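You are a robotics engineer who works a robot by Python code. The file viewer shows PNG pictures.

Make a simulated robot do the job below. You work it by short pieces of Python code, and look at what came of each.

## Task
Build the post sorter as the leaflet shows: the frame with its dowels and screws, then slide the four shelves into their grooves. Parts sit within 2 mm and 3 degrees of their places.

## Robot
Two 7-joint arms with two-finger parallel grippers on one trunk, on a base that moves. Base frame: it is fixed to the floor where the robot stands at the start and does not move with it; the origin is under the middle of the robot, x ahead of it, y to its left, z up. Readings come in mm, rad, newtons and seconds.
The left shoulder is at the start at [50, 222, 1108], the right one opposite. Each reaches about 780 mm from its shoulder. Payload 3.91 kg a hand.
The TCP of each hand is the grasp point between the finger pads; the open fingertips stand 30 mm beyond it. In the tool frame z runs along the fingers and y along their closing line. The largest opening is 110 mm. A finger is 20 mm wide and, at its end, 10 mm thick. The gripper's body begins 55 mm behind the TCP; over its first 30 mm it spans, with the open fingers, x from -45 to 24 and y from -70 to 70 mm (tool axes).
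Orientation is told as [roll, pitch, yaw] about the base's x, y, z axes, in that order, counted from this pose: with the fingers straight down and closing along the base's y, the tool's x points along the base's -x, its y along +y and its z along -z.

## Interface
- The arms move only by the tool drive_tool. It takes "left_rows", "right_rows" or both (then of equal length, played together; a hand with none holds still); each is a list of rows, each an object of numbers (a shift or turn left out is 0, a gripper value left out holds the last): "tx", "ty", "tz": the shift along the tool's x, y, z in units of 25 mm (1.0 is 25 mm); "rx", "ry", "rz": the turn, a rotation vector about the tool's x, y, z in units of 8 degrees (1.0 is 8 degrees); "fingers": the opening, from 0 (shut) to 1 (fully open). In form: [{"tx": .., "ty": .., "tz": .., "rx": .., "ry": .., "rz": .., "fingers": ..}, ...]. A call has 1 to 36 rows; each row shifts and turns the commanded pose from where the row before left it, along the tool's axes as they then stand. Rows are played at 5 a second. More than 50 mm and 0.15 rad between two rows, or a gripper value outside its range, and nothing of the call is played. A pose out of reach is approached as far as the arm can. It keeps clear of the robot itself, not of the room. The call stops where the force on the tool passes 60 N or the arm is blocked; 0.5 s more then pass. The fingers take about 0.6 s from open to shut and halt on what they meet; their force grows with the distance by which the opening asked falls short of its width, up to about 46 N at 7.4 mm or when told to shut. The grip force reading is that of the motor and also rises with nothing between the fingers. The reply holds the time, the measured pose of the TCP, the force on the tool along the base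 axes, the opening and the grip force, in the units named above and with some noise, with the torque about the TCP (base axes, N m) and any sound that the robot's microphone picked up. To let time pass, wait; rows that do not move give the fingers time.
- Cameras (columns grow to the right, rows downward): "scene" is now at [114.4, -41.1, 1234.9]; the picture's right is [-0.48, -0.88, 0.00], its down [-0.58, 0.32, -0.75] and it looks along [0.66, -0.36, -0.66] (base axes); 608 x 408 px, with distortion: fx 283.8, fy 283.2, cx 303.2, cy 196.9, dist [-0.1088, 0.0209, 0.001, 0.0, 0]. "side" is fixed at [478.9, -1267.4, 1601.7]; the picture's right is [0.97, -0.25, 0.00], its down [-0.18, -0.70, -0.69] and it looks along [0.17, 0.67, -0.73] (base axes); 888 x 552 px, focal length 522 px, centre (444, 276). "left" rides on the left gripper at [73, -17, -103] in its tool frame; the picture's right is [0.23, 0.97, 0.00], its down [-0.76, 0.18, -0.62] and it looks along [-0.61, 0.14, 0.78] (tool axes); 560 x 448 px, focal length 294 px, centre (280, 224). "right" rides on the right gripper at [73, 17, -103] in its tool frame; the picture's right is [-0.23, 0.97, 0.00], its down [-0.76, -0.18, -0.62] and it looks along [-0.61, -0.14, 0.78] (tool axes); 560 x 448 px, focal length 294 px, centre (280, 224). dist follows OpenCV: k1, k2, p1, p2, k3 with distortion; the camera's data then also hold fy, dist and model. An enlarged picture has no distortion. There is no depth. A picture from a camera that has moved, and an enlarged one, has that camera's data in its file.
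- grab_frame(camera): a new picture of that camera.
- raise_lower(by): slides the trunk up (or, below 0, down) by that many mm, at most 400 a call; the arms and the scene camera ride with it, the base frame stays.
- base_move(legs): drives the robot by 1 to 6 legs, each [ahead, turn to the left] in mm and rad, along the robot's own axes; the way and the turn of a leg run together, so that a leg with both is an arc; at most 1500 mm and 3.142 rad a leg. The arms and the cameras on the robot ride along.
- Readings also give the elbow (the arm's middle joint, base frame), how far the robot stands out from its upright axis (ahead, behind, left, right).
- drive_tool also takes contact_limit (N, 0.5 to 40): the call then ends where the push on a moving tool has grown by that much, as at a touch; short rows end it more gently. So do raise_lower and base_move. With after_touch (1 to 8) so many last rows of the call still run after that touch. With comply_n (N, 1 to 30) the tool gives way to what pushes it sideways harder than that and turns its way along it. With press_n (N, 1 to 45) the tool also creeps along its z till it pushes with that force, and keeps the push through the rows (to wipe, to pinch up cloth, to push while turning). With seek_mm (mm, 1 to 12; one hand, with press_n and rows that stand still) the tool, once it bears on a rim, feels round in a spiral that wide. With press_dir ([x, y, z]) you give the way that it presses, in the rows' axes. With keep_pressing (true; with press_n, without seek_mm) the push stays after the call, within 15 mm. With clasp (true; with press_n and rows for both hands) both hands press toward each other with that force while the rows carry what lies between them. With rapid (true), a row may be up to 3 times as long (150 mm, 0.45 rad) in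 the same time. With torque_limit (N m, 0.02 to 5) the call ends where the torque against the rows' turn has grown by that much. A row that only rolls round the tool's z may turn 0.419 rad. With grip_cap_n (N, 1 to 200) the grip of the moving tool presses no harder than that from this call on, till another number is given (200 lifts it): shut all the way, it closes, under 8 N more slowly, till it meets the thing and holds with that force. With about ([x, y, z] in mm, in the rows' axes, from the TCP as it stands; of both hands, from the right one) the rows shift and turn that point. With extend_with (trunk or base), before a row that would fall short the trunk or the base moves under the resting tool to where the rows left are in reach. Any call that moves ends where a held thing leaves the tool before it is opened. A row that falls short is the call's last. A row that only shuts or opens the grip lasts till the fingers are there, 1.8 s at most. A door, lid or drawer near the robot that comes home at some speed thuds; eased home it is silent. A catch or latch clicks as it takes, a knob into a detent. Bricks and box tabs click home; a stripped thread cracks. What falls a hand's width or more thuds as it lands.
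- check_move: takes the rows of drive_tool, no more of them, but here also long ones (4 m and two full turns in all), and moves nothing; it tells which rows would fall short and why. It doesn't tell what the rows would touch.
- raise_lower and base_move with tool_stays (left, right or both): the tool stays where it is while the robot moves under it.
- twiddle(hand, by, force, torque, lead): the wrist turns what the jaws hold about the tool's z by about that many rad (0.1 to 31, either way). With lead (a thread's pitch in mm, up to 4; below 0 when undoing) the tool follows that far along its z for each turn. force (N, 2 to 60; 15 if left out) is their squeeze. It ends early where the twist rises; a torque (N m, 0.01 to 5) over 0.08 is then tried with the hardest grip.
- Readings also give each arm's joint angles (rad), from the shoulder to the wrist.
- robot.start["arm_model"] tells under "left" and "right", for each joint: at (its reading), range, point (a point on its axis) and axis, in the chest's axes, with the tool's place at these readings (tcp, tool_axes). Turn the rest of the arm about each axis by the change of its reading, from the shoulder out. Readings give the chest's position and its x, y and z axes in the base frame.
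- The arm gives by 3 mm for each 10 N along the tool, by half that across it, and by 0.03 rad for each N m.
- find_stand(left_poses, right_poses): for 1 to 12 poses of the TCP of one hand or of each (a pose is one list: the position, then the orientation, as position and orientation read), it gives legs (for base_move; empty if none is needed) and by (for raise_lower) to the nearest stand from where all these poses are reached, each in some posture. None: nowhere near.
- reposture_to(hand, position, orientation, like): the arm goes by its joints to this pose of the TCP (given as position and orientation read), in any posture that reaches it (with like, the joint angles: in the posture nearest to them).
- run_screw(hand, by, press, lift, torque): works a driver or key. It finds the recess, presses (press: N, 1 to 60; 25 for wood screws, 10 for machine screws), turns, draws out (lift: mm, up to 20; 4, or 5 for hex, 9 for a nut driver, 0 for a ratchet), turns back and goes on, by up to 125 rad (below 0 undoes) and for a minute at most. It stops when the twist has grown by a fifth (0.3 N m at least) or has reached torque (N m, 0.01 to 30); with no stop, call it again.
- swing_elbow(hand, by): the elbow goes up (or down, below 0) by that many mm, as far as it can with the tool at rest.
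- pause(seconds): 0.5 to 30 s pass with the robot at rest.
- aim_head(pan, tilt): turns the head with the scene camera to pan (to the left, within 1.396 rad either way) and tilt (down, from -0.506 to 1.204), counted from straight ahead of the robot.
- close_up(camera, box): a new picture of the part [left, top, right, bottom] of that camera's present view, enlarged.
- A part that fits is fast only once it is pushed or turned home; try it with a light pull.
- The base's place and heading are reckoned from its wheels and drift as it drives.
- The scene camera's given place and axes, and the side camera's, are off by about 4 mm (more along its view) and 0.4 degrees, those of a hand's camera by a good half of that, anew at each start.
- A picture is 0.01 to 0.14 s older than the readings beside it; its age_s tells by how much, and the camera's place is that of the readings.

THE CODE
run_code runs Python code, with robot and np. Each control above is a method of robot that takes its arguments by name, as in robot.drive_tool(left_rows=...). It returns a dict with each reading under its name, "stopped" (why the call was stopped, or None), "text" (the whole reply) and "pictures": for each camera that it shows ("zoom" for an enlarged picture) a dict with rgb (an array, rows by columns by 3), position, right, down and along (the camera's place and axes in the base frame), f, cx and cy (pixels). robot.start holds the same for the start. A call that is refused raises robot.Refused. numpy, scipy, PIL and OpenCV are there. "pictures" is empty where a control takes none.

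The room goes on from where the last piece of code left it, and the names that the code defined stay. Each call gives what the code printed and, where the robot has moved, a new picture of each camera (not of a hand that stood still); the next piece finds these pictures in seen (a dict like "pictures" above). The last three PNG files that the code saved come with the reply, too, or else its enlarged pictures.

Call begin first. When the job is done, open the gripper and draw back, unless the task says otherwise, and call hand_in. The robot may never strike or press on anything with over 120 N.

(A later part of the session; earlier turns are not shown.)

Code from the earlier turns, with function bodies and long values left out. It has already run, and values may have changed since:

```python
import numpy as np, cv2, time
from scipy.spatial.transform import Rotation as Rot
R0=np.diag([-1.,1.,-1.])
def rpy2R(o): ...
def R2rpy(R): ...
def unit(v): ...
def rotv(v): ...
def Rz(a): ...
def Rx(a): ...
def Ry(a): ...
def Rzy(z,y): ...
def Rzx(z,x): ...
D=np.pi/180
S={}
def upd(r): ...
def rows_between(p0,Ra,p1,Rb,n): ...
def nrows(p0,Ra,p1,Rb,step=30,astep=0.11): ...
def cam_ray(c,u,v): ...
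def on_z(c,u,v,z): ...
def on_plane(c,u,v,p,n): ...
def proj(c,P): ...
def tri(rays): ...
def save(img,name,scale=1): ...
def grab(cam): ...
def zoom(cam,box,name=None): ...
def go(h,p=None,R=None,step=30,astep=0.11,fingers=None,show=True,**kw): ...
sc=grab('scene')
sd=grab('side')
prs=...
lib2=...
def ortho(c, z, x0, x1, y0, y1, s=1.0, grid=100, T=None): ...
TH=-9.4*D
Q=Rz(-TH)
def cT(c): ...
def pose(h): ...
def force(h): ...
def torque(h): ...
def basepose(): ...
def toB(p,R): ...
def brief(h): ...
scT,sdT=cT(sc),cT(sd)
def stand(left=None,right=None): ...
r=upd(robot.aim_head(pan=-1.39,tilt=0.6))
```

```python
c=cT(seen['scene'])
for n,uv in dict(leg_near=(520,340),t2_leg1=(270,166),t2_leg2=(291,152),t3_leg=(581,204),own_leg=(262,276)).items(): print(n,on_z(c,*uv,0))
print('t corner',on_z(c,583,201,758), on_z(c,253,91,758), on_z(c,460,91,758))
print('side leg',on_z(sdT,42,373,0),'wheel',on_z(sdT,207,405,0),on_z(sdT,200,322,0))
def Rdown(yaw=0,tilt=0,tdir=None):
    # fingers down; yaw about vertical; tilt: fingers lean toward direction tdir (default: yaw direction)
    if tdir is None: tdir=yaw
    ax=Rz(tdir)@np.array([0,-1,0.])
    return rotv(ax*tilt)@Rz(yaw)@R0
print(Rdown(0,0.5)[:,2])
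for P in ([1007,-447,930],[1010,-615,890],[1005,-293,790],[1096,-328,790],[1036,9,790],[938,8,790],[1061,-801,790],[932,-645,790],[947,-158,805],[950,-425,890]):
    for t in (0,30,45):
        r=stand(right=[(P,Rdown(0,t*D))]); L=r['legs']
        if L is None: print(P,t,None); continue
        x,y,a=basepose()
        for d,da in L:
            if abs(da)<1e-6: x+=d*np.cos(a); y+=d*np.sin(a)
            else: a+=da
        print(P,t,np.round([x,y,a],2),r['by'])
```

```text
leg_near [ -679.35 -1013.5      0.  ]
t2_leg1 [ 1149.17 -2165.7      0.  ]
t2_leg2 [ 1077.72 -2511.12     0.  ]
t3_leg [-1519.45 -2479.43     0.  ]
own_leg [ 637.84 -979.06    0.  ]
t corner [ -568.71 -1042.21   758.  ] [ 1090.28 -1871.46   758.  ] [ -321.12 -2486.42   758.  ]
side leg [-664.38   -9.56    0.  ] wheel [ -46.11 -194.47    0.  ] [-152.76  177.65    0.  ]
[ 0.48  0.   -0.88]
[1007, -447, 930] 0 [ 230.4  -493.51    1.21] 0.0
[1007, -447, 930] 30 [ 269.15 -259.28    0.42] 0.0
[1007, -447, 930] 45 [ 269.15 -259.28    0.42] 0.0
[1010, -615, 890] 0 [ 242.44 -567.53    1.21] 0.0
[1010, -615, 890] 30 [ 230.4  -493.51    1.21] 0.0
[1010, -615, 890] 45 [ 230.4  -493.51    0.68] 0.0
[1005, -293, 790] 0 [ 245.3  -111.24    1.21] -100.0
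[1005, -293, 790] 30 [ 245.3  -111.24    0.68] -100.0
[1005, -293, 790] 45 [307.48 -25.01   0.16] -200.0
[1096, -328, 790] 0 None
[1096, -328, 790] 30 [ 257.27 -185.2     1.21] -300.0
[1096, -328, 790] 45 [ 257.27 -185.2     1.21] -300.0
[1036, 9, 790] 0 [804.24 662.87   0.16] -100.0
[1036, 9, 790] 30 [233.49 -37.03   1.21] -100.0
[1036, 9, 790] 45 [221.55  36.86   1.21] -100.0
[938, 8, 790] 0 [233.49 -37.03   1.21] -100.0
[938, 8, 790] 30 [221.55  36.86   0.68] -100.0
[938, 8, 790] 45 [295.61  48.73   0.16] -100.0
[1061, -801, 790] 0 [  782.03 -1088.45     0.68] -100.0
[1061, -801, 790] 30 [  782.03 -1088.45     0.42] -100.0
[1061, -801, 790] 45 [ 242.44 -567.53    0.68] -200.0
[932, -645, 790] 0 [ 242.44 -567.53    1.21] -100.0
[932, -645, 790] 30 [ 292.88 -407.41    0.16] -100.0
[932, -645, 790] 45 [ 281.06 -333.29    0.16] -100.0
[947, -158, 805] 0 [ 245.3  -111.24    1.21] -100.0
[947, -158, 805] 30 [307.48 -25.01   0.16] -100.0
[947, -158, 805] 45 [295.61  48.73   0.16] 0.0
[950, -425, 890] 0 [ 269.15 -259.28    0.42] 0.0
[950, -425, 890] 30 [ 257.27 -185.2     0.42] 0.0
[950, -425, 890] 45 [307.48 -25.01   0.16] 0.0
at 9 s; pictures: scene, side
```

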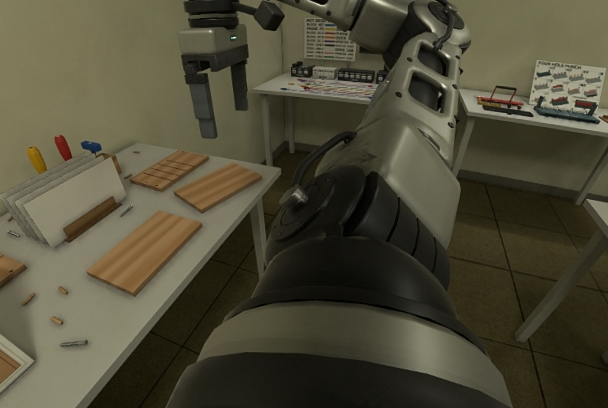

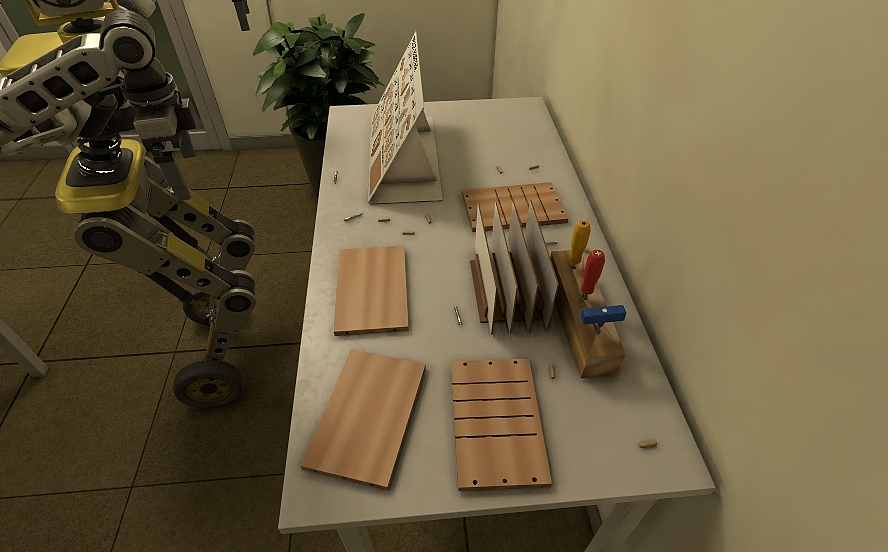

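```python
AM=robot.start['arm_model']
def fk_chest(h,q):
    m=AM[h]; R=np.eye(3); t=np.zeros(3); pts=[];axs=[]
    for i in range(7):
        a=unit(m['axis'][i]); p=np.array(m['point'][i])
        pts.append(R@p+t); axs.append(R@a)
        Ri=rotv(a*(q[i]-m['at'][i])); ti=p-Ri@p
        t=R@ti+t; R=R@Ri
    return R@np.array(m['tcp'])+t, R@np.array(m['tool_axes']).T, np.array(pts), np.array(axs)
def chest_now():
    return Q@np.array(S['chest position']), Q@np.array(S['chest axes']).T
def chest_at(x,y,a,z): return np.array([x,y,z],float),Rz(a)
def fk(h,q,ch=None):
    c,C=chest_now() if ch is None else ch
    p,R,pts,axs=fk_chest(h,q); return C@p+c,C@R,pts@C.T+c,axs@C.T
LIM=np.array(AM['left']['range'])
def ik(h,p,R,q0,ch=None,it=60,mid=0.0):
    q=np.array(q0,float); p=np.array(p,float)
    for k in range(it):
        pp,RR,pts,axs=fk(h,q,ch)
        e=np.r_[(p-pp)/300,Rot.from_matrix(R@RR.T).as_rotvec()]
        J=np.vstack([np.cross(axs,pp-pts).T/300,axs.T])
        if np.linalg.norm(e)<1e-3 and (mid==0 or k>it-10): break
        u=(q-LIM.mean(1))/((LIM[:,1]-LIM[:,0])/2)
        W=np.diag(1/(1+30*u**8))
        Jp=W@J.T@np.linalg.inv(J@W@J.T+1e-4*np.eye(6))
        dq=Jp@e
        if mid and k<it-10: dq+=(np.eye(7)-Jp@J)@(-mid*u**5)
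        dq*=min(1,0.4/(np.abs(dq).max()+1e-9))
        q=np.clip(q+dq,LIM[:,0],LIM[:,1])
    pp,RR,pts,axs=fk(h,q,ch)
    err=np.linalg.norm(p-pp)+300*np.linalg.norm(Rot.from_matrix(R@RR.T).as_rotvec())
    return q,err
def margin(q): return float(np.min(np.minimum(q-LIM[:,0],LIM[:,1]-q)))
def iks(h,p,R,ch=None,n=14,seed=0):
    rs=np.random.RandomState(seed); out=[]
    for i in range(n):
        q0=LIM.mean(1)+(rs.rand(7)-0.5)*(LIM[:,1]-LIM[:,0])*0.7
        q,e=ik(h,p,R,q0,ch,it=60,mid=0.3)
        if e<2 and not any(np.abs(q-o).max()<0.25 for o in out): out.append(q)
    return sorted(out,key=lambda q:-margin(q))
def qnow(h): return np.array(S[h+'_joint angles'])
for h in('left','right'):
    p,R,pts,axs=fk(h,qnow(h)); print(p,pose(h)[0],pts[3],Q@S[h+'_elbow'])
    print(np.linalg.norm(pts[3]-pts[1]),np.linalg.norm(pts[5]-pts[3]))
for n,a,b in [('lf TR',(466,222),(421,83)),('lf TL',(39,294),(415,32)),('lf BR',(520,483),(369,203))]:
    print(n,tri([cam_ray(scT,a[0]/2,a[1]/2),cam_ray(sdT,*b)]))
print(on_z(sdT,442,199,760))
t=time.time(); print(iks('left',[440,-380,766],Rzy([1,0,0],[0,0,1]),chest_at(245,-700,1.3,1050)), time.time()-t)
c=zoom('side',[30,100,290,420],'a.png')
```

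```text
[ 281.5   328.75 1080.86] [ 280.21  329.09 1081.3 ] [  79.23  510.23 1173.07] [  78.81  512.76 1171.  ]
298.30565342949296 288.6057466287645
[ 324.34 -432.98 1120.9 ] [ 323.84 -431.6  1120.1 ] [  62.26 -493.03 1205.26] [  64.35 -492.81 1203.1 ]
298.31046939302587 288.6775123290528
lf TR (array([ 720.29,  -96.86, 1048.49]), [20.89, 20.89])
lf TL (array([ 733.97,  308.24, 1022.09]), [4.02, 4.02])
lf BR (array([ 584.6 , -105.86,  761.33]), [1.2, 1.2])
[ 771.04 -106.2   760.  ]
[array([ 0.88,  0.48, -1.75,  1.73, -1.91, -0.37,  1.21]), array([ 0.61,  0.49, -1.4 ,  1.73,  0.38,  0.17, -1.27]), array([ 0.47,  0.45, -1.23,  1.73, -0.49,  0.18, -0.49]), array([ 0.18,  0.3 , -0.85,  1.73, -1.36,  0.45,  0.13]), array([ 0.45,  0.45, -1.21,  1.73,  2.56, -0.19,  2.72]), array([ 0.08,  0.2 , -0.7 ,  1.73,  1.63, -0.59, -2.97])] 0.9535548686981201
at 9 s; pictures: a.png
```

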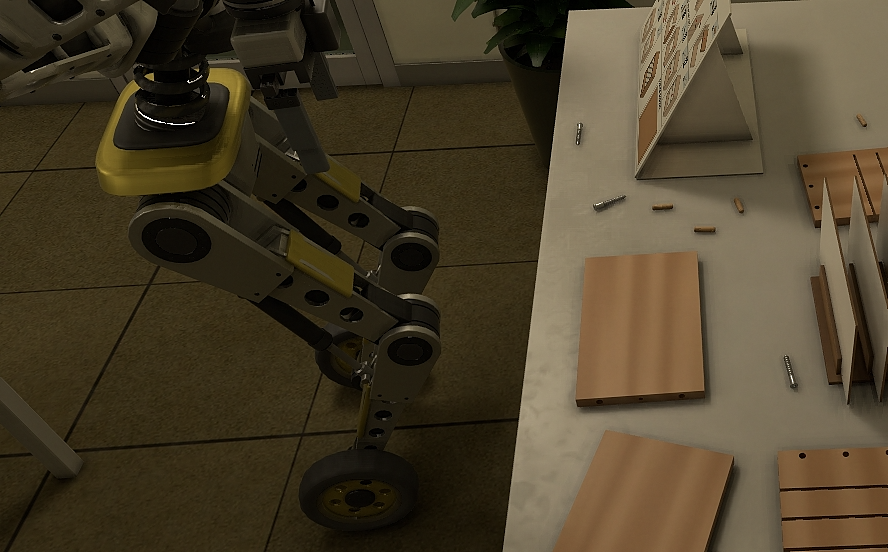

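```python
def Rh(yaw,down=0,roll=0):
    # hand pointing horizontally toward yaw, pitched down by 'down'; roll 0: camera (tool x) on top
    z=Rz(yaw)@np.array([np.cos(down),0,-np.sin(down)]); x=Rz(yaw)@np.array([np.sin(down),0,np.cos(down)])
    return Rzx(z,x)@Rz(roll)
Yw=-400
keys=[('left',[440,Yw,766],Rh(0,0,np.pi/2)),('left',[440,Yw,766],Rh(0,0,-np.pi/2)),('left',[500,Yw-112,880],Rh(0)),('left',[500,Yw,1006],Rh(0,0,np.pi/2)),('left',[400,Yw+50,1000],Rdown(0)),
('right',[560,Yw-112,1030],Rh(100*D,15*D)),('right',[526,Yw-112,1200],Rdown(1.0)),('right',[526,Yw+112,1200],Rdown(1.0)),('right',[678,-231,790],Rdown(0.0,0)),('right',[574,Yw+112,810],Rh(170*D,15*D)),('right',[1010,-615,890],Rdown(1.57)),('right',[1007,-447,940],Rdown(1.57))]
for st in [(245,-700,70),(245,-650,80),(200,-700,50),(230,-750,60)]:
    out=[]
    for h,p,R in keys:
        best=-1
        for z in (1050,1200):
            s=iks(h,p,R,chest_at(st[0],st[1],st[2]*D,z),n=4)
            out.append(round(margin(s[0]),1) if s else None)
    print(st,list(zip(out[::2],out[1::2])))
```

```text
(245, -700, 70) [(0.7, 0.7), (0.7, 0.6), (0.4, 0.7), (0.4, 0.6), (None, None), (None, None), (0.0, 0.3), (0.1, 0.4), (0.6, 0.3), (0.6, None), (0.5, 0.7), (None, None)]
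(245, -650, 80) [(0.7, 0.6), (0.7, 0.6), (0.4, 0.5), (0.4, 0.6), (None, None), (None, None), (0.0, 0.1), (0.1, 0.3), (0.6, 0.8), (0.8, 0.6), (0.6, 0.5), (0.4, 0.5)]
(200, -700, 50) [(0.6, 0.9), (0.6, 0.8), (0.3, 0.8), (0.2, 0.5), (None, None), (0.0, 0.1), (0.1, 0.4), (None, 0.3), (None, None), (None, None), (None, None), (None, None)]
(230, -750, 60) [(0.7, 0.8), (0.7, 0.6), (0.4, 0.8), (0.4, 0.6), (None, None), (None, 0.0), (0.1, 0.4), (None, 0.3), (None, None), (None, None), (None, None), (None, None)]
at 9 s; pictures: none, as the robot has not moved
```

```python
print('leg',on_z(scT,858/2,636/2,0))
c0=cT(robot.start['pictures']['scene']); print(on_z(c0,435,298,0),on_z(c0,173,393,0))
cz=cT(c)
# robot widths: intersect with the plane x_base = const
nB=Q@np.array([1,0,0.])
for n,uv,xb in [('hip hub',(177,240),0),('knee',(410,349),200),('wheel hub',(360,498),0),('hip cover',(165,190),0)]:
    for yb in (-130,-170,-210):
        P=on_plane(cz,*uv,Q@np.array([0,yb,0.]),Q@np.array([0,1,0.])); print(n,Q.T@P)
```

```text
leg [ 530.75 -836.38    0.  ]
[ 534.92 -842.11    0.  ] [532.82 362.54   0.  ]
hip hub [ -98.55 -130.    725.1 ]
hip hub [ -78.24 -170.    755.93]
hip hub [ -57.93 -210.    786.76]
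knee [ 138.34 -130.    414.93]
knee [ 150.32 -170.    456.66]
knee [ 162.29 -210.    498.4 ]
wheel hub [ -69.46 -130.     15.22]
wheel hub [ -50.18 -170.     71.01]
wheel hub [ -30.9  -210.    126.81]
hip cover [ -75.39 -130.    812.45]
hip cover [ -55.9 -170.   840.2]
hip cover [ -36.41 -210.    867.96]
at 9 s; pictures: none, as the robot has not moved
```

```python
p,R=pose('right')
go('right',Q@np.array([330,-300,1130.]),R)
def wrap(a): return (a+np.pi)%(2*np.pi)-np.pi
def goto_base(x,y,a,back=None,**kw):
    x0,y0,a0=basepose(); d=np.hypot(x-x0,y-y0); legs=[]
    if d>8:
        b=np.arctan2(y-y0,x-x0)
        cf=abs(wrap(b-a0))+abs(wrap(a-b)); cb=abs(wrap(b+np.pi-a0))+abs(wrap(a-b-np.pi))
        if back is None: back=cb<cf
        if back: b=wrap(b+np.pi); d=-d
        if abs(wrap(b-a0))>0.004: legs.append([0,float(wrap(b-a0))])
        legs.append([float(d),0]); a0=b
    if abs(wrap(a-a0))>0.004: legs.append([0,float(wrap(a-a0))])
    print('legs',np.round(legs,3).tolist())
    r=upd(robot.base_move(legs=legs,**kw)); print('stopped',r['stopped'],'base',np.round(basepose(),3)); return r
r=goto_base(215,-800,88*D,back=True)
print(r['text'])
r=upd(robot.aim_head(pan=-0.9,tilt=0.8))
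```

```text
right p=[376.6, -241.3, 1130.3] z=[-0.001, 0.001, -1.0] x=[-0.987, -0.163, 0.001] F=[0.7, -0.7, 0.6] T=[-0.01, 0.03, 0.02] w=110.2 g=0.0
legs [[0.0, 1.675], [-829.72, 0.0], [0.0, -0.298]]
stopped stopped in leg 2: the robot was blocked (the scanner: something stands in the base's way); the commanded pose is now the measured one base [ 222.67 -780.51    1.85]
t: 23.2
left_position: [-225.6, -509.9, 1081.3]
left_orientation: [0.0, 0.0, 1.686]
left_ft_force: [0.7, 0.6, -0.2]
left_torque: [-0.03, 0.01, 0.02]
left_grip_width: 109.9
left_grip_force: 0.1
left_joint angles: [2.096, 1.192, -1.571, 2.084, -1.147, 1.89, -2.18]
left_elbow: [-417.1, -705.9, 1172.0]
right_position: [351.1, -443.6, 1130.5]
right_orientation: [0.001, 0.001, 1.686]
right_ft_force: [-0.2, 0.1, -0.4]
right_torque: [0.02, 0.0, -0.01]
right_grip_width: 110.2
right_grip_force: 0.1
right_joint angles: [-0.051, 2.3, 0.407, 1.951, -0.78, 1.553, -2.592]
right_elbow: [517.8, -678.7, 1309.7]
trunk travel left (down, up): [-350.0, 132.0]
robot x, y, heading: [92.2, -806.4, 1.688]
stands out: [379.0, 293.0, 553.0, 513.0]
chest position: [90.0, -808.0, 1107.5]
chest axes: [[-0.1147, 0.9934, 0.0], [-0.9934, -0.1147, 0.0], [0.0, 0.0, 1.0]]
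head pan, tilt: [-1.389, 0.6]
stops so far: 1
stopped in leg 2: the robot was blocked (the scanner: something stands in the base's way); the commanded pose is now the measured one
at 25 s; pictures: scene, right, left, side
```

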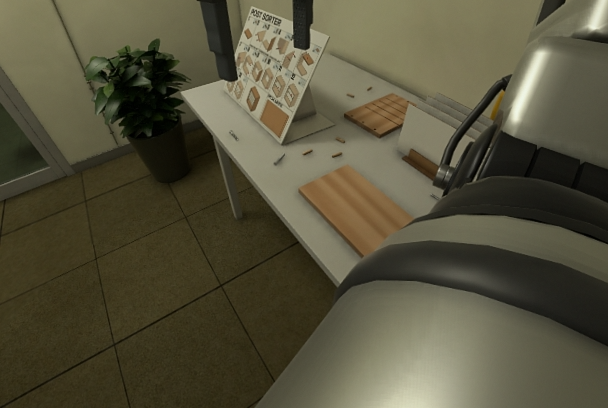

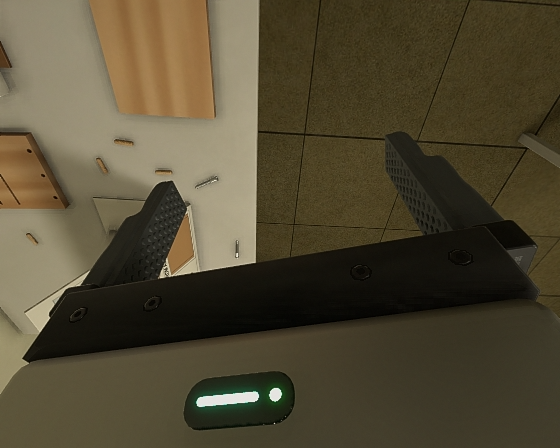

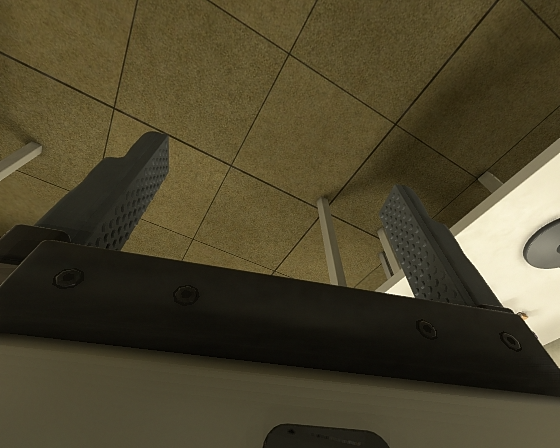

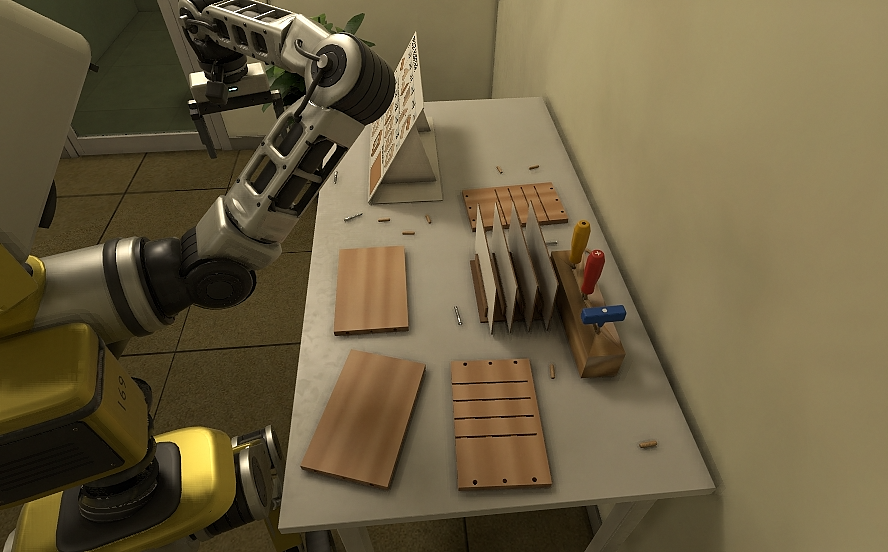

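```python
r=goto_base(222,-780,70*D)
def plan_rows(h,wps,step=30,astep=0.11):
    p0,Ra=pose(h); rows=[]
    for p,R in wps:
        p=p0 if p is None else np.array(p,float); R=Ra if R is None else R
        n=nrows(p0,Ra,p,R,step,astep); rows+=rows_between(p0,Ra,p,R,n); p0,Ra=p,R
    return rows
def check(h,wps):
    r=robot.check_move(**{h+'_rows':plan_rows(h,wps,150,0.5)}); return r
print(brief('right'))
r=check('right',[([760,-700,1050],Rdown(0))]); print(r['text']); print(r.keys())
r=check('right',[([760,-700,1050],Rdown(0)),(None,Rdown(-1.5)),(None,Rdown(-3))]); print(r['text'])
r=check('right',[([760,-700,1050],Rdown(0)),(None,Rdown(1.5)),(None,Rdown(3))]); print(r['text'])
for h in('left','right'):
    c=cT(grab(h)); p,R=pose(h)
    print(h,R.T@(c['position']-p),R.T@c['right'],R.T@c['down'],R.T@c['along'],c['f'])
```

```text
legs [[0.0, -0.63]]
stopped None base [ 218.16 -783.29    1.22]
right p=[616.3, -572.2, 1131.2] z=[0.0, 0.001, -1.0] x=[-0.341, -0.94, -0.001] F=[-0.0, -0.4, 0.2] T=[0.04, -0.01, 0.02] w=110.2 g=0.1
every row is in reach
dict_keys(['stopped', 'text', 'every row is in reach', 'pictures'])
every row is in reach
right hand would fall short: row 6, 7, 8, 9, 10 (row 6: joint 7 at its end (1 is at the shoulder); short by 1.0 mm and 0.209 rad; another posture of the arm reaches the last pose; with extend_with the robot looks for a place from which the rows are in reach)
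left [  72.6   -17.05 -103.52] [0.23 0.97 0.  ] [-0.76  0.18 -0.62] [-0.61  0.14  0.78] 294.2
right [  72.35   17.91 -101.97] [-0.23  0.97  0.  ] [-0.76 -0.18 -0.62] [-0.61 -0.14  0.78] 294.2
at 27 s; pictures: scene, right, left, side
```

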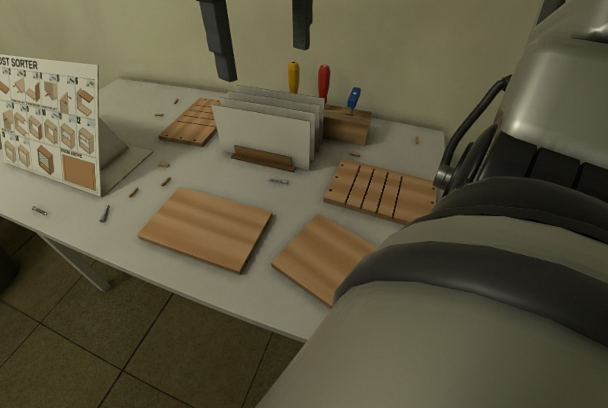

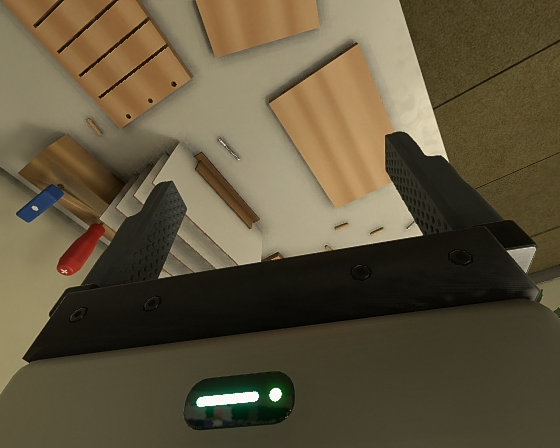

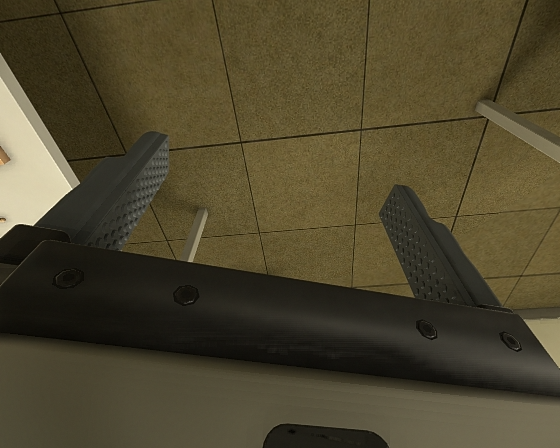

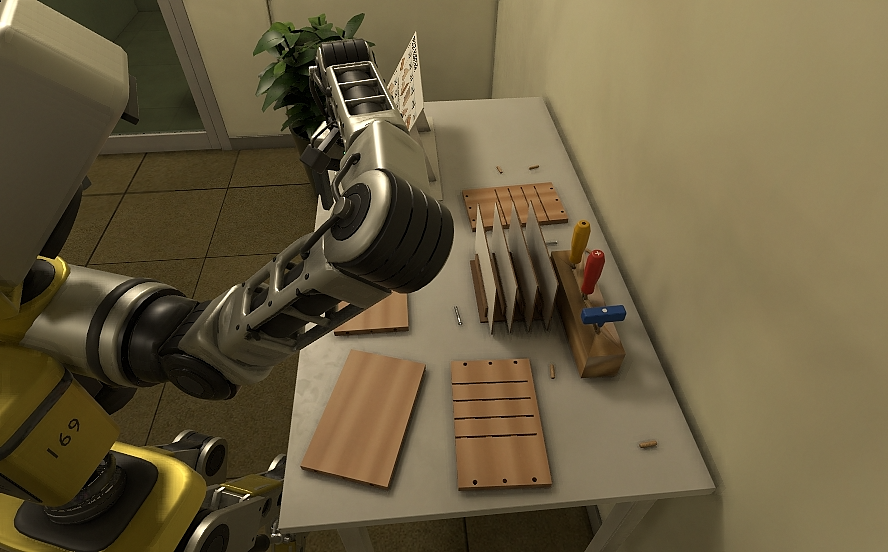

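```python
MNT={}
for h in('left','right'):
    ps=[];Rs=[]
    for i in range(4):
        r=robot.grab_frame(camera=h); c=cT(r['pictures'][h])
        if i==0: print(r.keys())
        upd(robot.pause(seconds=0.5)); p,R=pose(h)
        ps.append(R.T@(c['position']-p)); Rs.append(R.T@np.column_stack([c['right'],c['down'],c['along']]))
    print(np.array(ps))
    MNT[h]=(np.mean(ps,0),Rot.from_matrix(np.array(Rs)).mean().as_matrix())
def look_pos(h,P,R,d,uv=(280,90)):
    t,M=MNT[h]; v=M@unit([(uv[0]-280)/294.2,(uv[1]-224)/294.2,1])
    return np.array(P,float)-R@(t+d*v)
def move(h,wps,step=30,astep=0.11,show=True,fingers=None,chk=True,still=0,**kw):
    if chk:
        r=check(h,wps)
        if 'every row is in reach' not in r['text']:
            print('CHECK:',r['text'])
            if chk!='warn': raise RuntimeError('not reachable')
    rows=plan_rows(h,wps,step,astep)+[{} for i in range(still)]
    rows=[dict(tx=0.0) if not w else w for w in rows]
    if fingers is not None: rows[0]['fingers']=float(fingers)
    for i in range(0,len(rows),36):
        r=upd(robot.drive_tool(**{h+'_rows':rows[i:i+36]},**kw))
        if r['stopped']: print('STOP',r['stopped']); break
    if show: print(brief(h))
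    return r
cal=[]
Pc=np.array([812,-736,774.])
for yaw,tilt,tdir,d in [(60,0,0,330),(10,0,0,330),(-40,0,0,330),(-90,0,0,330),(-140,0,0,330),(-90,20,0,330),(0,25,0,330),(0,25,60,330)]:
    R=Rdown(yaw*D,tilt*D,tdir*D); p=look_pos('right',Pc,R,d)
    try: move('right',[(p,R)],still=2)
    except RuntimeError: continue
    c=cT(grab('right')); cal.append(c)
save(np.vstack([np.hstack([c['rgb'][:260] for c in cal[i:i+2]]) for i in range(0,len(cal)//2*2,2)]),'a.png')
```

```text
dict_keys(['stopped', 'text', 'taken', 'pictures'])
[[  72.66  -16.74 -103.32]
 [  72.74  -17.01 -103.42]
 [  72.65  -16.96 -103.42]
 [  72.6   -17.05 -103.42]]
dict_keys(['stopped', 'text', 'taken', 'pictures'])
[[  72.28   17.89 -102.07]
 [  72.28   17.89 -102.07]
 [  72.28   17.89 -102.07]
 [  72.28   17.89 -102.07]]
right p=[807.7, -740.0, 992.2] z=[-0.005, 0.002, -1.0] x=[-0.497, -0.868, 0.001] F=[-0.4, 0.7, -0.7] T=[-0.01, 0.02, 0.03] w=110.2 g=0.0
right p=[807.4, -737.2, 990.4] z=[0.005, -0.0, -1.0] x=[-0.986, -0.168, -0.005] F=[0.4, -0.6, -0.7] T=[-0.04, -0.01, 0.01] w=110.2 g=0.0
right p=[807.7, -731.3, 992.8] z=[-0.0, -0.005, -1.0] x=[-0.767, 0.642, -0.003] F=[-0.6, 0.6, -0.4] T=[-0.02, 0.02, -0.01] w=110.2 g=0.1
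right p=[813.4, -730.3, 992.8] z=[-0.004, -0.001, -1.0] x=[0.0, 1.0, -0.001] F=[-0.1, -0.5, -0.1] T=[0.0, 0.0, 0.01] w=110.2 g=0.0
right p=[815.8, -733.0, 990.8] z=[0.001, 0.001, -1.0] x=[0.765, 0.644, 0.001] F=[-0.3, -0.9, -0.4] T=[-0.0, -0.03, 0.02] w=110.2 g=0.0
right p=[737.8, -730.8, 980.2] z=[0.344, 0.003, -0.939] x=[-0.002, 1.0, 0.003] F=[-0.8, 0.8, -1.0] T=[0.02, 0.02, -0.03] w=110.2 g=0.0
CHECK: right hand would fall short: row 4 (row 4: joint 4 at its end (1 is at the shoulder); short by 9.0 mm and 0.401 rad; the last pose is in reach with the trunk moved by -50.0 mm; with extend_with the robot looks for a place from which the rows are in reach)
right p=[760.6, -815.7, 970.3] z=[0.211, 0.366, -0.906] x=[-0.977, 0.042, -0.21] F=[0.3, -0.9, -0.3] T=[0.04, 0.04, 0.01] w=110.2 g=0.1
at 48 s; pictures: scene, right, side, a.png
```

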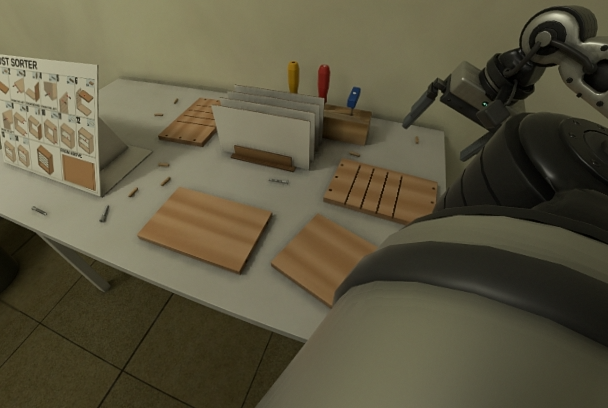

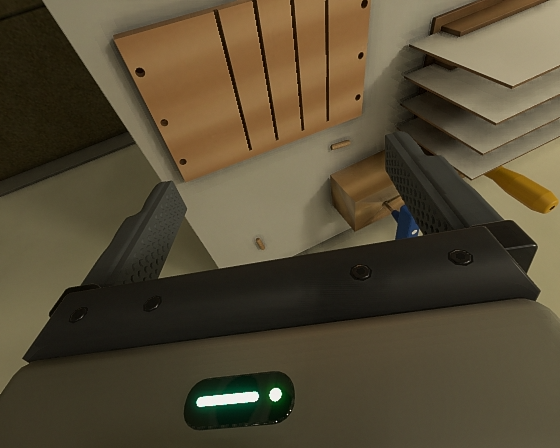

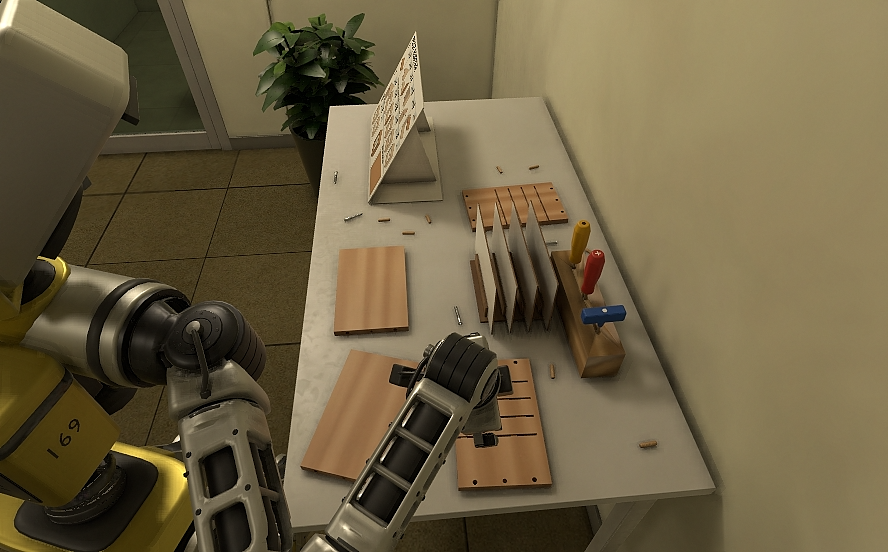

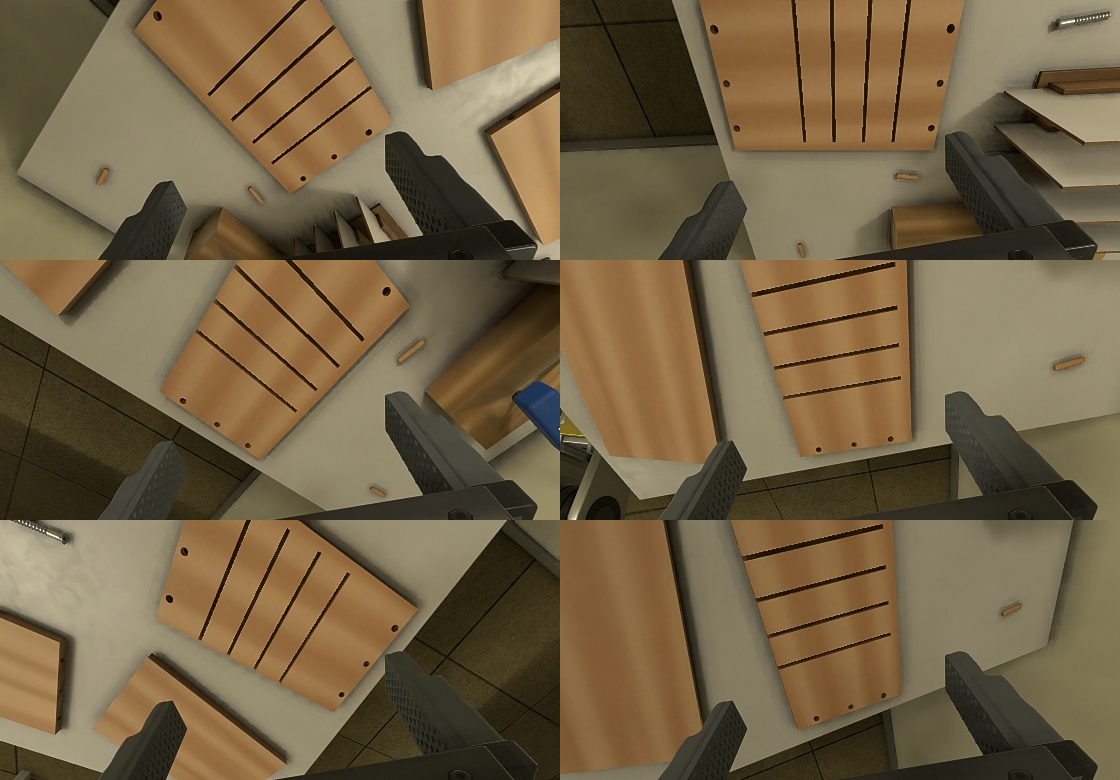

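```python
from scipy import ndimage as ndi
from scipy.optimize import least_squares
def blob(c,uv,rad=14,frac=0.72,amin=6):
    im=c['rgb'][...,0].astype(float); H,W=im.shape
    u0,v0=int(uv[0]),int(uv[1]); 
    if u0<3 or v0<3 or u0>W-3 or v0>H-3: return None
    a,b=max(0,v0-rad),max(0,u0-rad); sub=im[a:v0+rad+1,b:u0+rad+1]
    bg=ndi.grey_closing(sub,size=(rad+1,rad+1)); ratio=sub/np.maximum(bg,1)
    lab,n=ndi.label(ratio<frac); best=None
    for k in range(1,n+1):
        m=lab==k
        if m.sum()<amin or m[0].any() or m[-1].any() or m[:,0].any() or m[:,-1].any(): continue
        m2=ndi.binary_dilation(m); w=np.clip((0.92-ratio)/0.35,0,1)*m2
        yy,xx=np.mgrid[:sub.shape[0],:sub.shape[1]]
        q=np.array([(w*xx).sum()/w.sum()+b+0.5,(w*yy).sum()/w.sum()+a+0.5]); d=np.linalg.norm(q-uv)
        if best is None or d<best[0]: best=(d,q,w.sum())
    return None if best is None else best[1]
c=cal[1]
H0=[on_z(c,*uv,774) for uv in [(154,29),(167,83),(177,128),(390,29),(380,84),(371,128)]]
print(np.array(H0))
def cam_fix(c,x,h):
    # correct a hand camera by x = (dt, drot) in camera axes
    c=dict(c); M=np.column_stack([c['right'],c['down'],c['along']])
    c['position']=c['position']+M@x[:3]; M=M@rotv(np.array(x[3:6])/1000.)
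    c['right'],c['down'],c['along']=M.T; return c
obs=[]
for i,c in enumerate(cal):
    for j,P in enumerate(H0):
        uv=proj(c,P); q=blob(c,uv)
        if q is not None and np.linalg.norm(q-uv)<9: obs.append((i,j,q))
print(len(obs))
def res(x,cal=cal,obs=obs):
    cs=[cam_fix(c,x[:6],'right') for c in cal]; P=x[6:].reshape(-1,3)
    return np.r_[np.concatenate([proj(cs[i],P[j])-q for i,j,q in obs]),x[:3]/2.5*0.4,x[3:6]/4*0.4]
x0=np.r_[np.zeros(6),np.ravel(H0)]
s0=least_squares(lambda p:res(np.r_[np.zeros(6),p]),np.ravel(H0)); print('no fix rms',np.sqrt(np.mean(s0.fun**2)))
s=least_squares(res,x0); print('rms',np.sqrt(np.mean(s.fun**2)),s.x[:6]); print(s.x[6:].reshape(-1,3))
print(np.sqrt(np.diag(np.linalg.inv(s.jac.T@s.jac)))[:9]*0.4)
t,M=MNT['right']; print(t+M@s.x[:3], M@rotv(s.x[3:6]/1000))
print(MNT['left'])
```

```text
[[ 753.98 -848.17  774.  ]
 [ 799.29 -849.97  774.  ]
 [ 845.08 -852.7   774.  ]
 [ 766.62 -634.65  774.  ]
 [ 812.82 -636.61  774.  ]
 [ 857.63 -639.61  774.  ]]
30
no fix rms 1.0092381943441096
rms 0.33493420050098144 [ 0.97 -1.25 -2.01 -2.19  1.01  1.63]
[[ 753.87 -851.21  763.11]
 [ 801.16 -853.77  763.36]
 [ 848.44 -856.47  763.22]
 [ 765.98 -629.02  763.78]
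 [ 813.46 -631.56  763.24]
 [ 860.6  -634.8   763.82]]
[1.04 1.26 2.29 2.23 3.15 3.36 0.64 0.94 0.68]
[  74.23   19.34 -102.87] [[-0.23 -0.76 -0.61]
 [ 0.97 -0.18 -0.14]
 [-0.   -0.62  0.78]]
(array([  72.66,  -16.94, -103.39]), array([[ 0.23, -0.76, -0.61],
       [ 0.97,  0.18,  0.14],
       [ 0.  , -0.62,  0.78]]))
at 48 s; pictures: none, as the robot has not moved
```

```python
FIX={'right':s.x[:6].copy(),'left':np.zeros(6),'scene':np.zeros(6),'side':np.zeros(6)}
def G(cam): return cam_fix(cT(grab(cam)),FIX[cam],cam)
def Z(cam,box,name=None):
    c=cam_fix(cT(zoom(cam,box)),FIX[cam],cam)
    if name: save(c,name)
    return c
def settle(h,p=None,R=None,n=3,tol=0.35,atol=0.003,show=True,**kw):
    for i in range(n):
        p0,Ra=pose(h); pp=p0 if p is None else np.array(p,float); RR=Ra if R is None else R
        e=np.linalg.norm(pp-p0); a=np.linalg.norm(Rot.from_matrix(Ra.T@RR).as_rotvec())
        if e<tol and a<atol: break
        r=upd(robot.drive_tool(**{h+'_rows':rows_between(p0,Ra,pp,RR,nrows(p0,Ra,pp,RR))+[dict(tx=0.0)]},**kw))
        if r['stopped']: print('STOP',r['stopped']); break
    if show:
        p0,Ra=pose(h); print('settled',i,'err',np.round(pp-p0,2),round(float(np.linalg.norm(Rot.from_matrix(Ra.T@RR).as_rotvec())),4))
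def rel(h,d,step=30,rv=None,still=0,show=True,fingers=None,**kw):
    p0,Ra=pose(h); p1=p0+np.array(d,float); Rb=Ra if rv is None else rotv(rv)@Ra
    rows=rows_between(p0,Ra,p1,Rb,nrows(p0,Ra,p1,Rb,step))+[dict(tx=0.0) for i in range(still)]
    if fingers is not None: rows[0]['fingers']=float(fingers)
    r=upd(robot.drive_tool(**{h+'_rows':rows},**kw))
    if r['stopped']: print('STOP',r['stopped'])
    if show: print(brief(h))
    return r
def grip(h,w,show=True,**kw):
    r=upd(robot.drive_tool(**{h+'_rows':[dict(fingers=float(w/110.)),dict(tx=0.0),dict(tx=0.0)]},**kw))
    if r['stopped']: print('STOP',r['stopped'])
    if show: print(brief(h))
    return r
R=Rdown(0)
move('right',[([760,-640,900],R),([760,-565,830],R)],fingers=0.1)
settle('right',[760,-565,800],R)
r=rel('right',[0,0,-30],step=1.5,contact_limit=2); print(r['text'])
rel('right',[0,0,40])
move('right',[([810,-810,820],R)]); settle('right',[810,-810,808],R)
r=rel('right',[0,0,-25],step=1.5,contact_limit=2)
rel('right',[0,0,60])
```

```text
right p=[762.2, -563.1, 828.4] z=[0.002, 0.001, -1.0] x=[-1.0, 0.001, -0.002] F=[0.2, 0.7, -0.3] T=[-0.0, 0.01, 0.01] w=10.9 g=0.0
settled 2 err [-0.95 -0.3  -0.3 ] 0.0037
STOP stopped in row 16 (right hand): the force on the tool changed by as much as was asked; the commanded pose now lies on the row's line, as far along as the tool got
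right p=[758.8, -564.7, 780.6] z=[0.002, 0.002, -1.0] x=[-1.0, 0.001, -0.002] F=[0.1, -0.1, 0.2] T=[-0.01, -0.0, 0.03] w=10.9 g=0.1
t: 56.4
left_position: [9.0, -381.5, 1080.9]
left_orientation: [0.001, 0.0, 1.059]
left_ft_force: [-0.9, -0.6, -0.5]
left_torque: [-0.01, 0.02, 0.04]
left_grip_width: 109.9
left_grip_force: 0.1
left_joint angles: [2.089, 1.196, -1.573, 2.091, -1.152, 1.885, -2.178]
left_elbow: [-260.0, -425.9, 1174.3]
right_position: [656.4, -681.1, 780.6]
right_orientation: [0.002, -0.002, -0.165]
right_ft_force: [0.1, -0.1, 0.2]
right_torque: [-0.01, 0.0, 0.03]
right_grip_width: 10.9
right_grip_force: 0.1
right_joint angles: [1.302, 1.337, -1.721, 1.67, -1.684, 1.168, -1.557]
right_elbow: [599.6, -940.7, 1084.1]
right joints allow a turn about the tool's z of: [4.538, -1.396]
trunk travel left (down, up): [-353.0, 129.0]
robot x, y, heading: [87.3, -808.5, 1.051]
stands out: [449.0, 293.0, 554.0, 565.0]
chest position: [90.2, -806.8, 1111.0]
chest axes: [[0.4904, 0.8715, 0.0], [-0.8715, 0.4904, 0.0], [0.0, 0.0, 1.0]]
head pan, tilt: [-0.901, 0.801]
stops so far: 1
stopped in row 16 (right hand): the force on the tool changed by as much as was asked; the commanded pose now lies on the row's line, as far along as the tool got
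right p=[760.1, -563.7, 820.4] z=[0.004, 0.003, -1.0] x=[-1.0, 0.003, -0.004] F=[-0.0, -0.4, 0.3] T=[-0.01, 0.01, 0.01] w=10.9 g=0.1
right p=[809.5, -809.5, 820.8] z=[0.002, 0.003, -1.0] x=[-1.0, 0.001, -0.002] F=[0.0, 0.5, -0.8] T=[0.02, -0.03, 0.0] w=10.9 g=0.0
settled 2 err [-1.17 -0.11  0.2 ] 0.0065
STOP stopped in row 11 (right hand): the force on the tool changed by as much as was asked; the commanded pose now lies on the row's line, as far along as the tool got
right p=[808.8, -811.3, 795.1] z=[-0.003, 0.002, -1.0] x=[-1.0, 0.003, 0.003] F=[-0.5, -0.3, 0.3] T=[-0.01, -0.03, 0.0] w=10.9 g=0.1
right p=[809.7, -811.4, 856.1] z=[-0.003, 0.003, -1.0] x=[-1.0, 0.003, 0.003] F=[0.4, -0.4, 0.0] T=[0.02, -0.05, -0.01] w=10.9 g=0.0
at 65 s; pictures: scene, right, side
```

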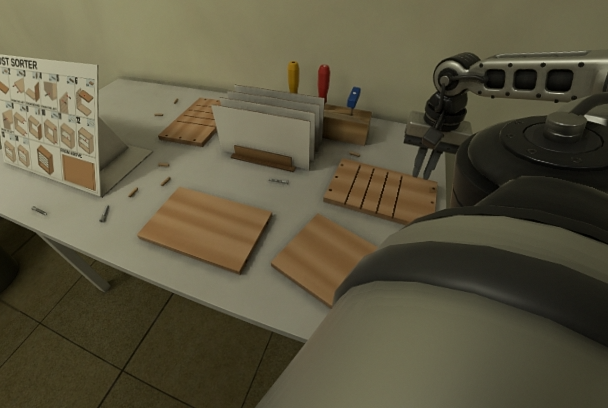

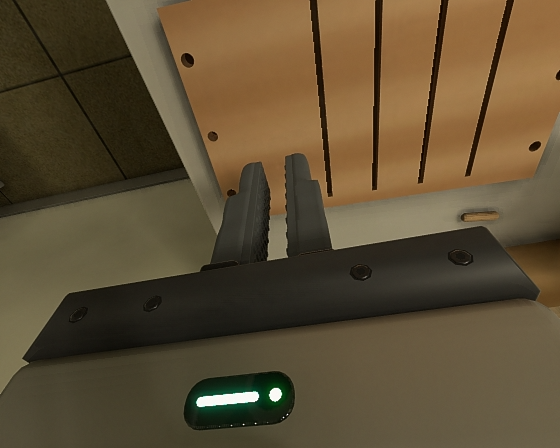

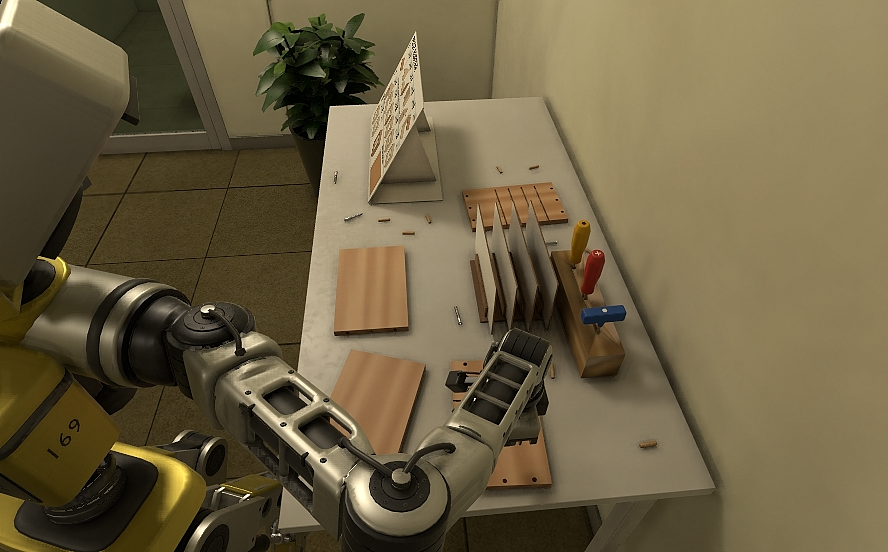

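```python
def log(h,p0,Ra):
    p,R=pose(h); print(np.round(p-p0,2),np.round(Rot.from_matrix(R@Ra.T).as_rotvec()*1000,1),np.round(qnow(h),3),S['chest position'])
p0,Ra=pose('right')
for i in range(3):
    upd(robot.drive_tool(right_rows=[dict(tx=0.0)]*3)); log('right',p0,Ra)
for d in [[.5,0,0]]*4+[[-.5,0,0]]*4+[[0,.5,0]]*4+[[0,-.5,0]]*4:
    rel('right',d,show=False,still=1); print(d,end=' '); log('right',p0,Ra)
```

```text
[ 0.13 -0.18 -0.2 ] [-1.  2.  0.] [ 1.29  2.13 -1.66  1.92 -1.53  1.22 -2.14] [90.4, -806.9, 1106.5]
[ 0.11 -0.08 -0.3 ] [0. 0. 0.] [ 1.29  2.13 -1.66  1.92 -1.53  1.22 -2.14] [90.4, -806.9, 1106.5]
[ 0.11 -0.08 -0.2 ] [0. 0. 0.] [ 1.29  2.13 -1.66  1.92 -1.53  1.22 -2.14] [90.4, -806.9, 1106.5]
[0.5, 0, 0] [ 1.07 -1.55 -1.3 ] [0. 2. 0.] [ 1.29  2.13 -1.66  1.91 -1.53  1.22 -2.15] [90.4, -806.9, 1106.5]
[0.5, 0, 0] [ 1.05 -1.45 -1.4 ] [0. 2. 0.] [ 1.29  2.13 -1.66  1.91 -1.53  1.22 -2.15] [90.4, -806.9, 1106.5]
[0.5, 0, 0] [ 1.05 -1.45 -1.4 ] [0. 0. 0.] [ 1.29  2.13 -1.66  1.91 -1.53  1.22 -2.15] [90.4, -806.9, 1106.5]
[0.5, 0, 0] [ 2.45 -0.1  -1.4 ] [0. 2. 0.] [ 1.29  2.13 -1.66  1.91 -1.53  1.22 -2.15] [90.4, -806.8, 1106.5]
[-0.5, 0, 0] [ 2.45 -0.1  -1.4 ] [0. 2. 0.] [ 1.29  2.13 -1.66  1.91 -1.53  1.22 -2.15] [90.4, -806.9, 1106.5]
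[-0.5, 0, 0] [ 2.45 -0.1  -1.4 ] [0. 2. 0.] [ 1.29  2.13 -1.66  1.91 -1.53  1.22 -2.15] [90.4, -806.9, 1106.5]
[-0.5, 0, 0] [ 1.92 -0.59 -0.9 ] [0. 0. 0.] [ 1.29  2.13 -1.66  1.91 -1.53  1.22 -2.15] [90.4, -806.9, 1106.5]
[-0.5, 0, 0] [ 0.46 -0.33 -1.2 ] [-1.  0.  0.] [ 1.29  2.13 -1.66  1.92 -1.53  1.22 -2.15] [90.4, -806.9, 1106.5]
[0, 0.5, 0] [ 0.46 -0.33 -1.2 ] [-1.  0.  0.] [ 1.29  2.13 -1.66  1.92 -1.53  1.22 -2.15] [90.4, -806.9, 1106.5]
[0, 0.5, 0] [ 0.5   1.91 -0.2 ] [0. 0. 0.] [ 1.29  2.13 -1.66  1.92 -1.53  1.22 -2.14] [90.4, -806.8, 1106.5]
[0, 0.5, 0] [ 0.41  1.79 -0.3 ] [-1.  2.  0.] [ 1.29  2.13 -1.66  1.92 -1.53  1.22 -2.14] [90.4, -806.9, 1106.5]
[0, 0.5, 0] [ 1.25  2.23 -1.7 ] [0. 0. 0.] [ 1.32  2.13 -1.67  1.92 -1.54  1.23 -2.14] [90.7, -807.6, 1106.4]
[0, -0.5, 0] [ 1.17  2.12 -1.7 ] [0. 0. 0.] [ 1.32  2.13 -1.67  1.92 -1.54  1.23 -2.14] [90.7, -807.6, 1106.5]
[0, -0.5, 0] [ 1.17  2.12 -1.8 ] [0. 0. 0.] [ 1.32  2.13 -1.67  1.92 -1.54  1.23 -2.14] [90.7, -807.6, 1106.5]
[0, -0.5, 0] [-0.05  1.51 -0.2 ] [0. 2. 0.] [ 1.32  2.13 -1.67  1.92 -1.54  1.23 -2.14] [90.8, -807.5, 1106.5]
[0, -0.5, 0] [ 0.89  0.15 -0.2 ] [0. 2. 2.] [ 1.31  2.13 -1.67  1.92 -1.54  1.23 -2.14] [90.7, -807.6, 1106.5]
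at 76 s; pictures: scene, side
```

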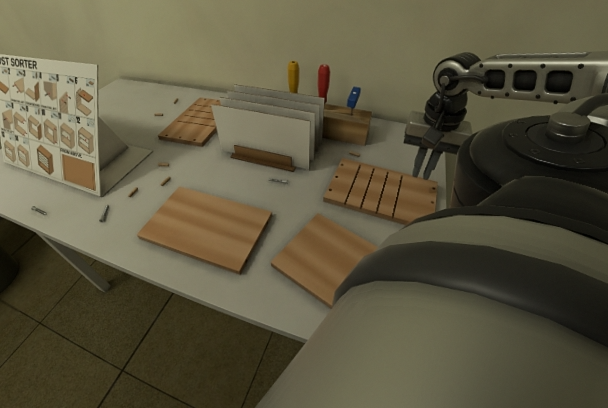

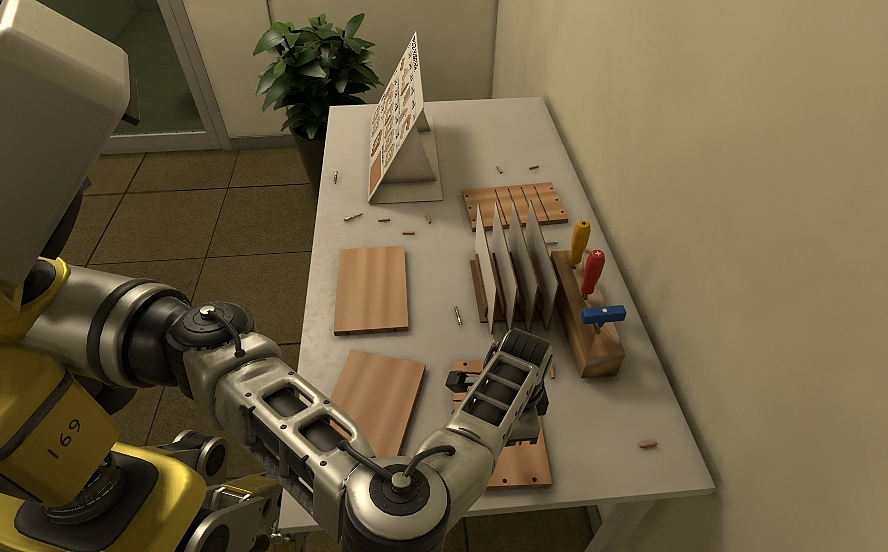

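```python
def hole_xy(P,z,half=22):
    c=G('right'); uv=proj(c,P); c2=Z('right',[uv[0]-half*1.25*2,uv[1]-half*2,uv[0]+half*1.25*2,uv[1]+half*2])
    q=blob(c2,proj(c2,P),rad=70); return on_z(c2,*q,z)
Ph=np.array([801.2,-853.8,764.5]); p0,Ra=pose('right')
for d in [[0,0,0]]+[[.5,0,0]]*5+[[-.5,0,0]]*5+[[0,.5,0]]*4+[[0,-.5,0]]*4:
    rel('right',d,show=False,still=1); print(d,np.round(pose('right')[0]-p0,2),hole_xy(Ph,764.5))
```

```text
[0, 0, 0] [ 0.02 -0.1   0.  ] [ 801.81 -853.94  764.5 ]
[0.5, 0, 0] [ 0.02 -0.1   0.  ] [ 801.8  -853.93  764.5 ]
[0.5, 0, 0] [ 1.56  0.36 -0.6 ] [ 801.14 -854.14  764.5 ]
[0.5, 0, 0] [0.13 0.43 0.5 ] [ 801.61 -853.09  764.5 ]
[0.5, 0, 0] [ 1.74  0.49 -1.2 ] [ 800.41 -853.53  764.5 ]
[0.5, 0, 0] [ 2.15 -0.76 -1.5 ] [ 800.53 -853.85  764.5 ]
[-0.5, 0, 0] [ 2.1  -1.07 -1.5 ] [ 800.6  -853.87  764.5 ]
[-0.5, 0, 0] [ 1.63  0.57 -2.  ] [ 800.54 -854.02  764.5 ]
[-0.5, 0, 0] [ 1.66  0.38 -2.1 ] [ 800.52 -854.04  764.5 ]
[-0.5, 0, 0] [ 0.02 -0.71 -1.  ] [ 801.17 -854.55  764.5 ]
[-0.5, 0, 0] [-0.21  0.07 -0.8 ] [ 801.23 -854.07  764.5 ]
[0, 0.5, 0] [-1.05  0.84 -1.4 ] [ 801.56 -854.49  764.5 ]
[0, 0.5, 0] [-1.49  1.68 -0.9 ] [ 800.06 -854.29  764.5 ]
[0, 0.5, 0] [-1.36  1.5  -0.8 ] [ 800.07 -854.21  764.5 ]
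[0, 0.5, 0] [-1.66  2.06 -0.8 ] [ 800.27 -854.49  764.5 ]
[0, -0.5, 0] [-1.77  2.14 -0.8 ] [ 800.22 -854.51  764.5 ]
[0, -0.5, 0] [-0.62  1.92 -0.3 ] [ 801.52 -854.39  764.5 ]
[0, -0.5, 0] [-0.47  1.64 -0.3 ] [ 801.5  -854.33  764.5 ]
[0, -0.5, 0] [-0.47  1.64 -0.3 ] [ 801.49 -854.24  764.5 ]
at 86 s; pictures: scene, side, 194_zoom.png, 197_zoom.png, 200_zoom.png
```

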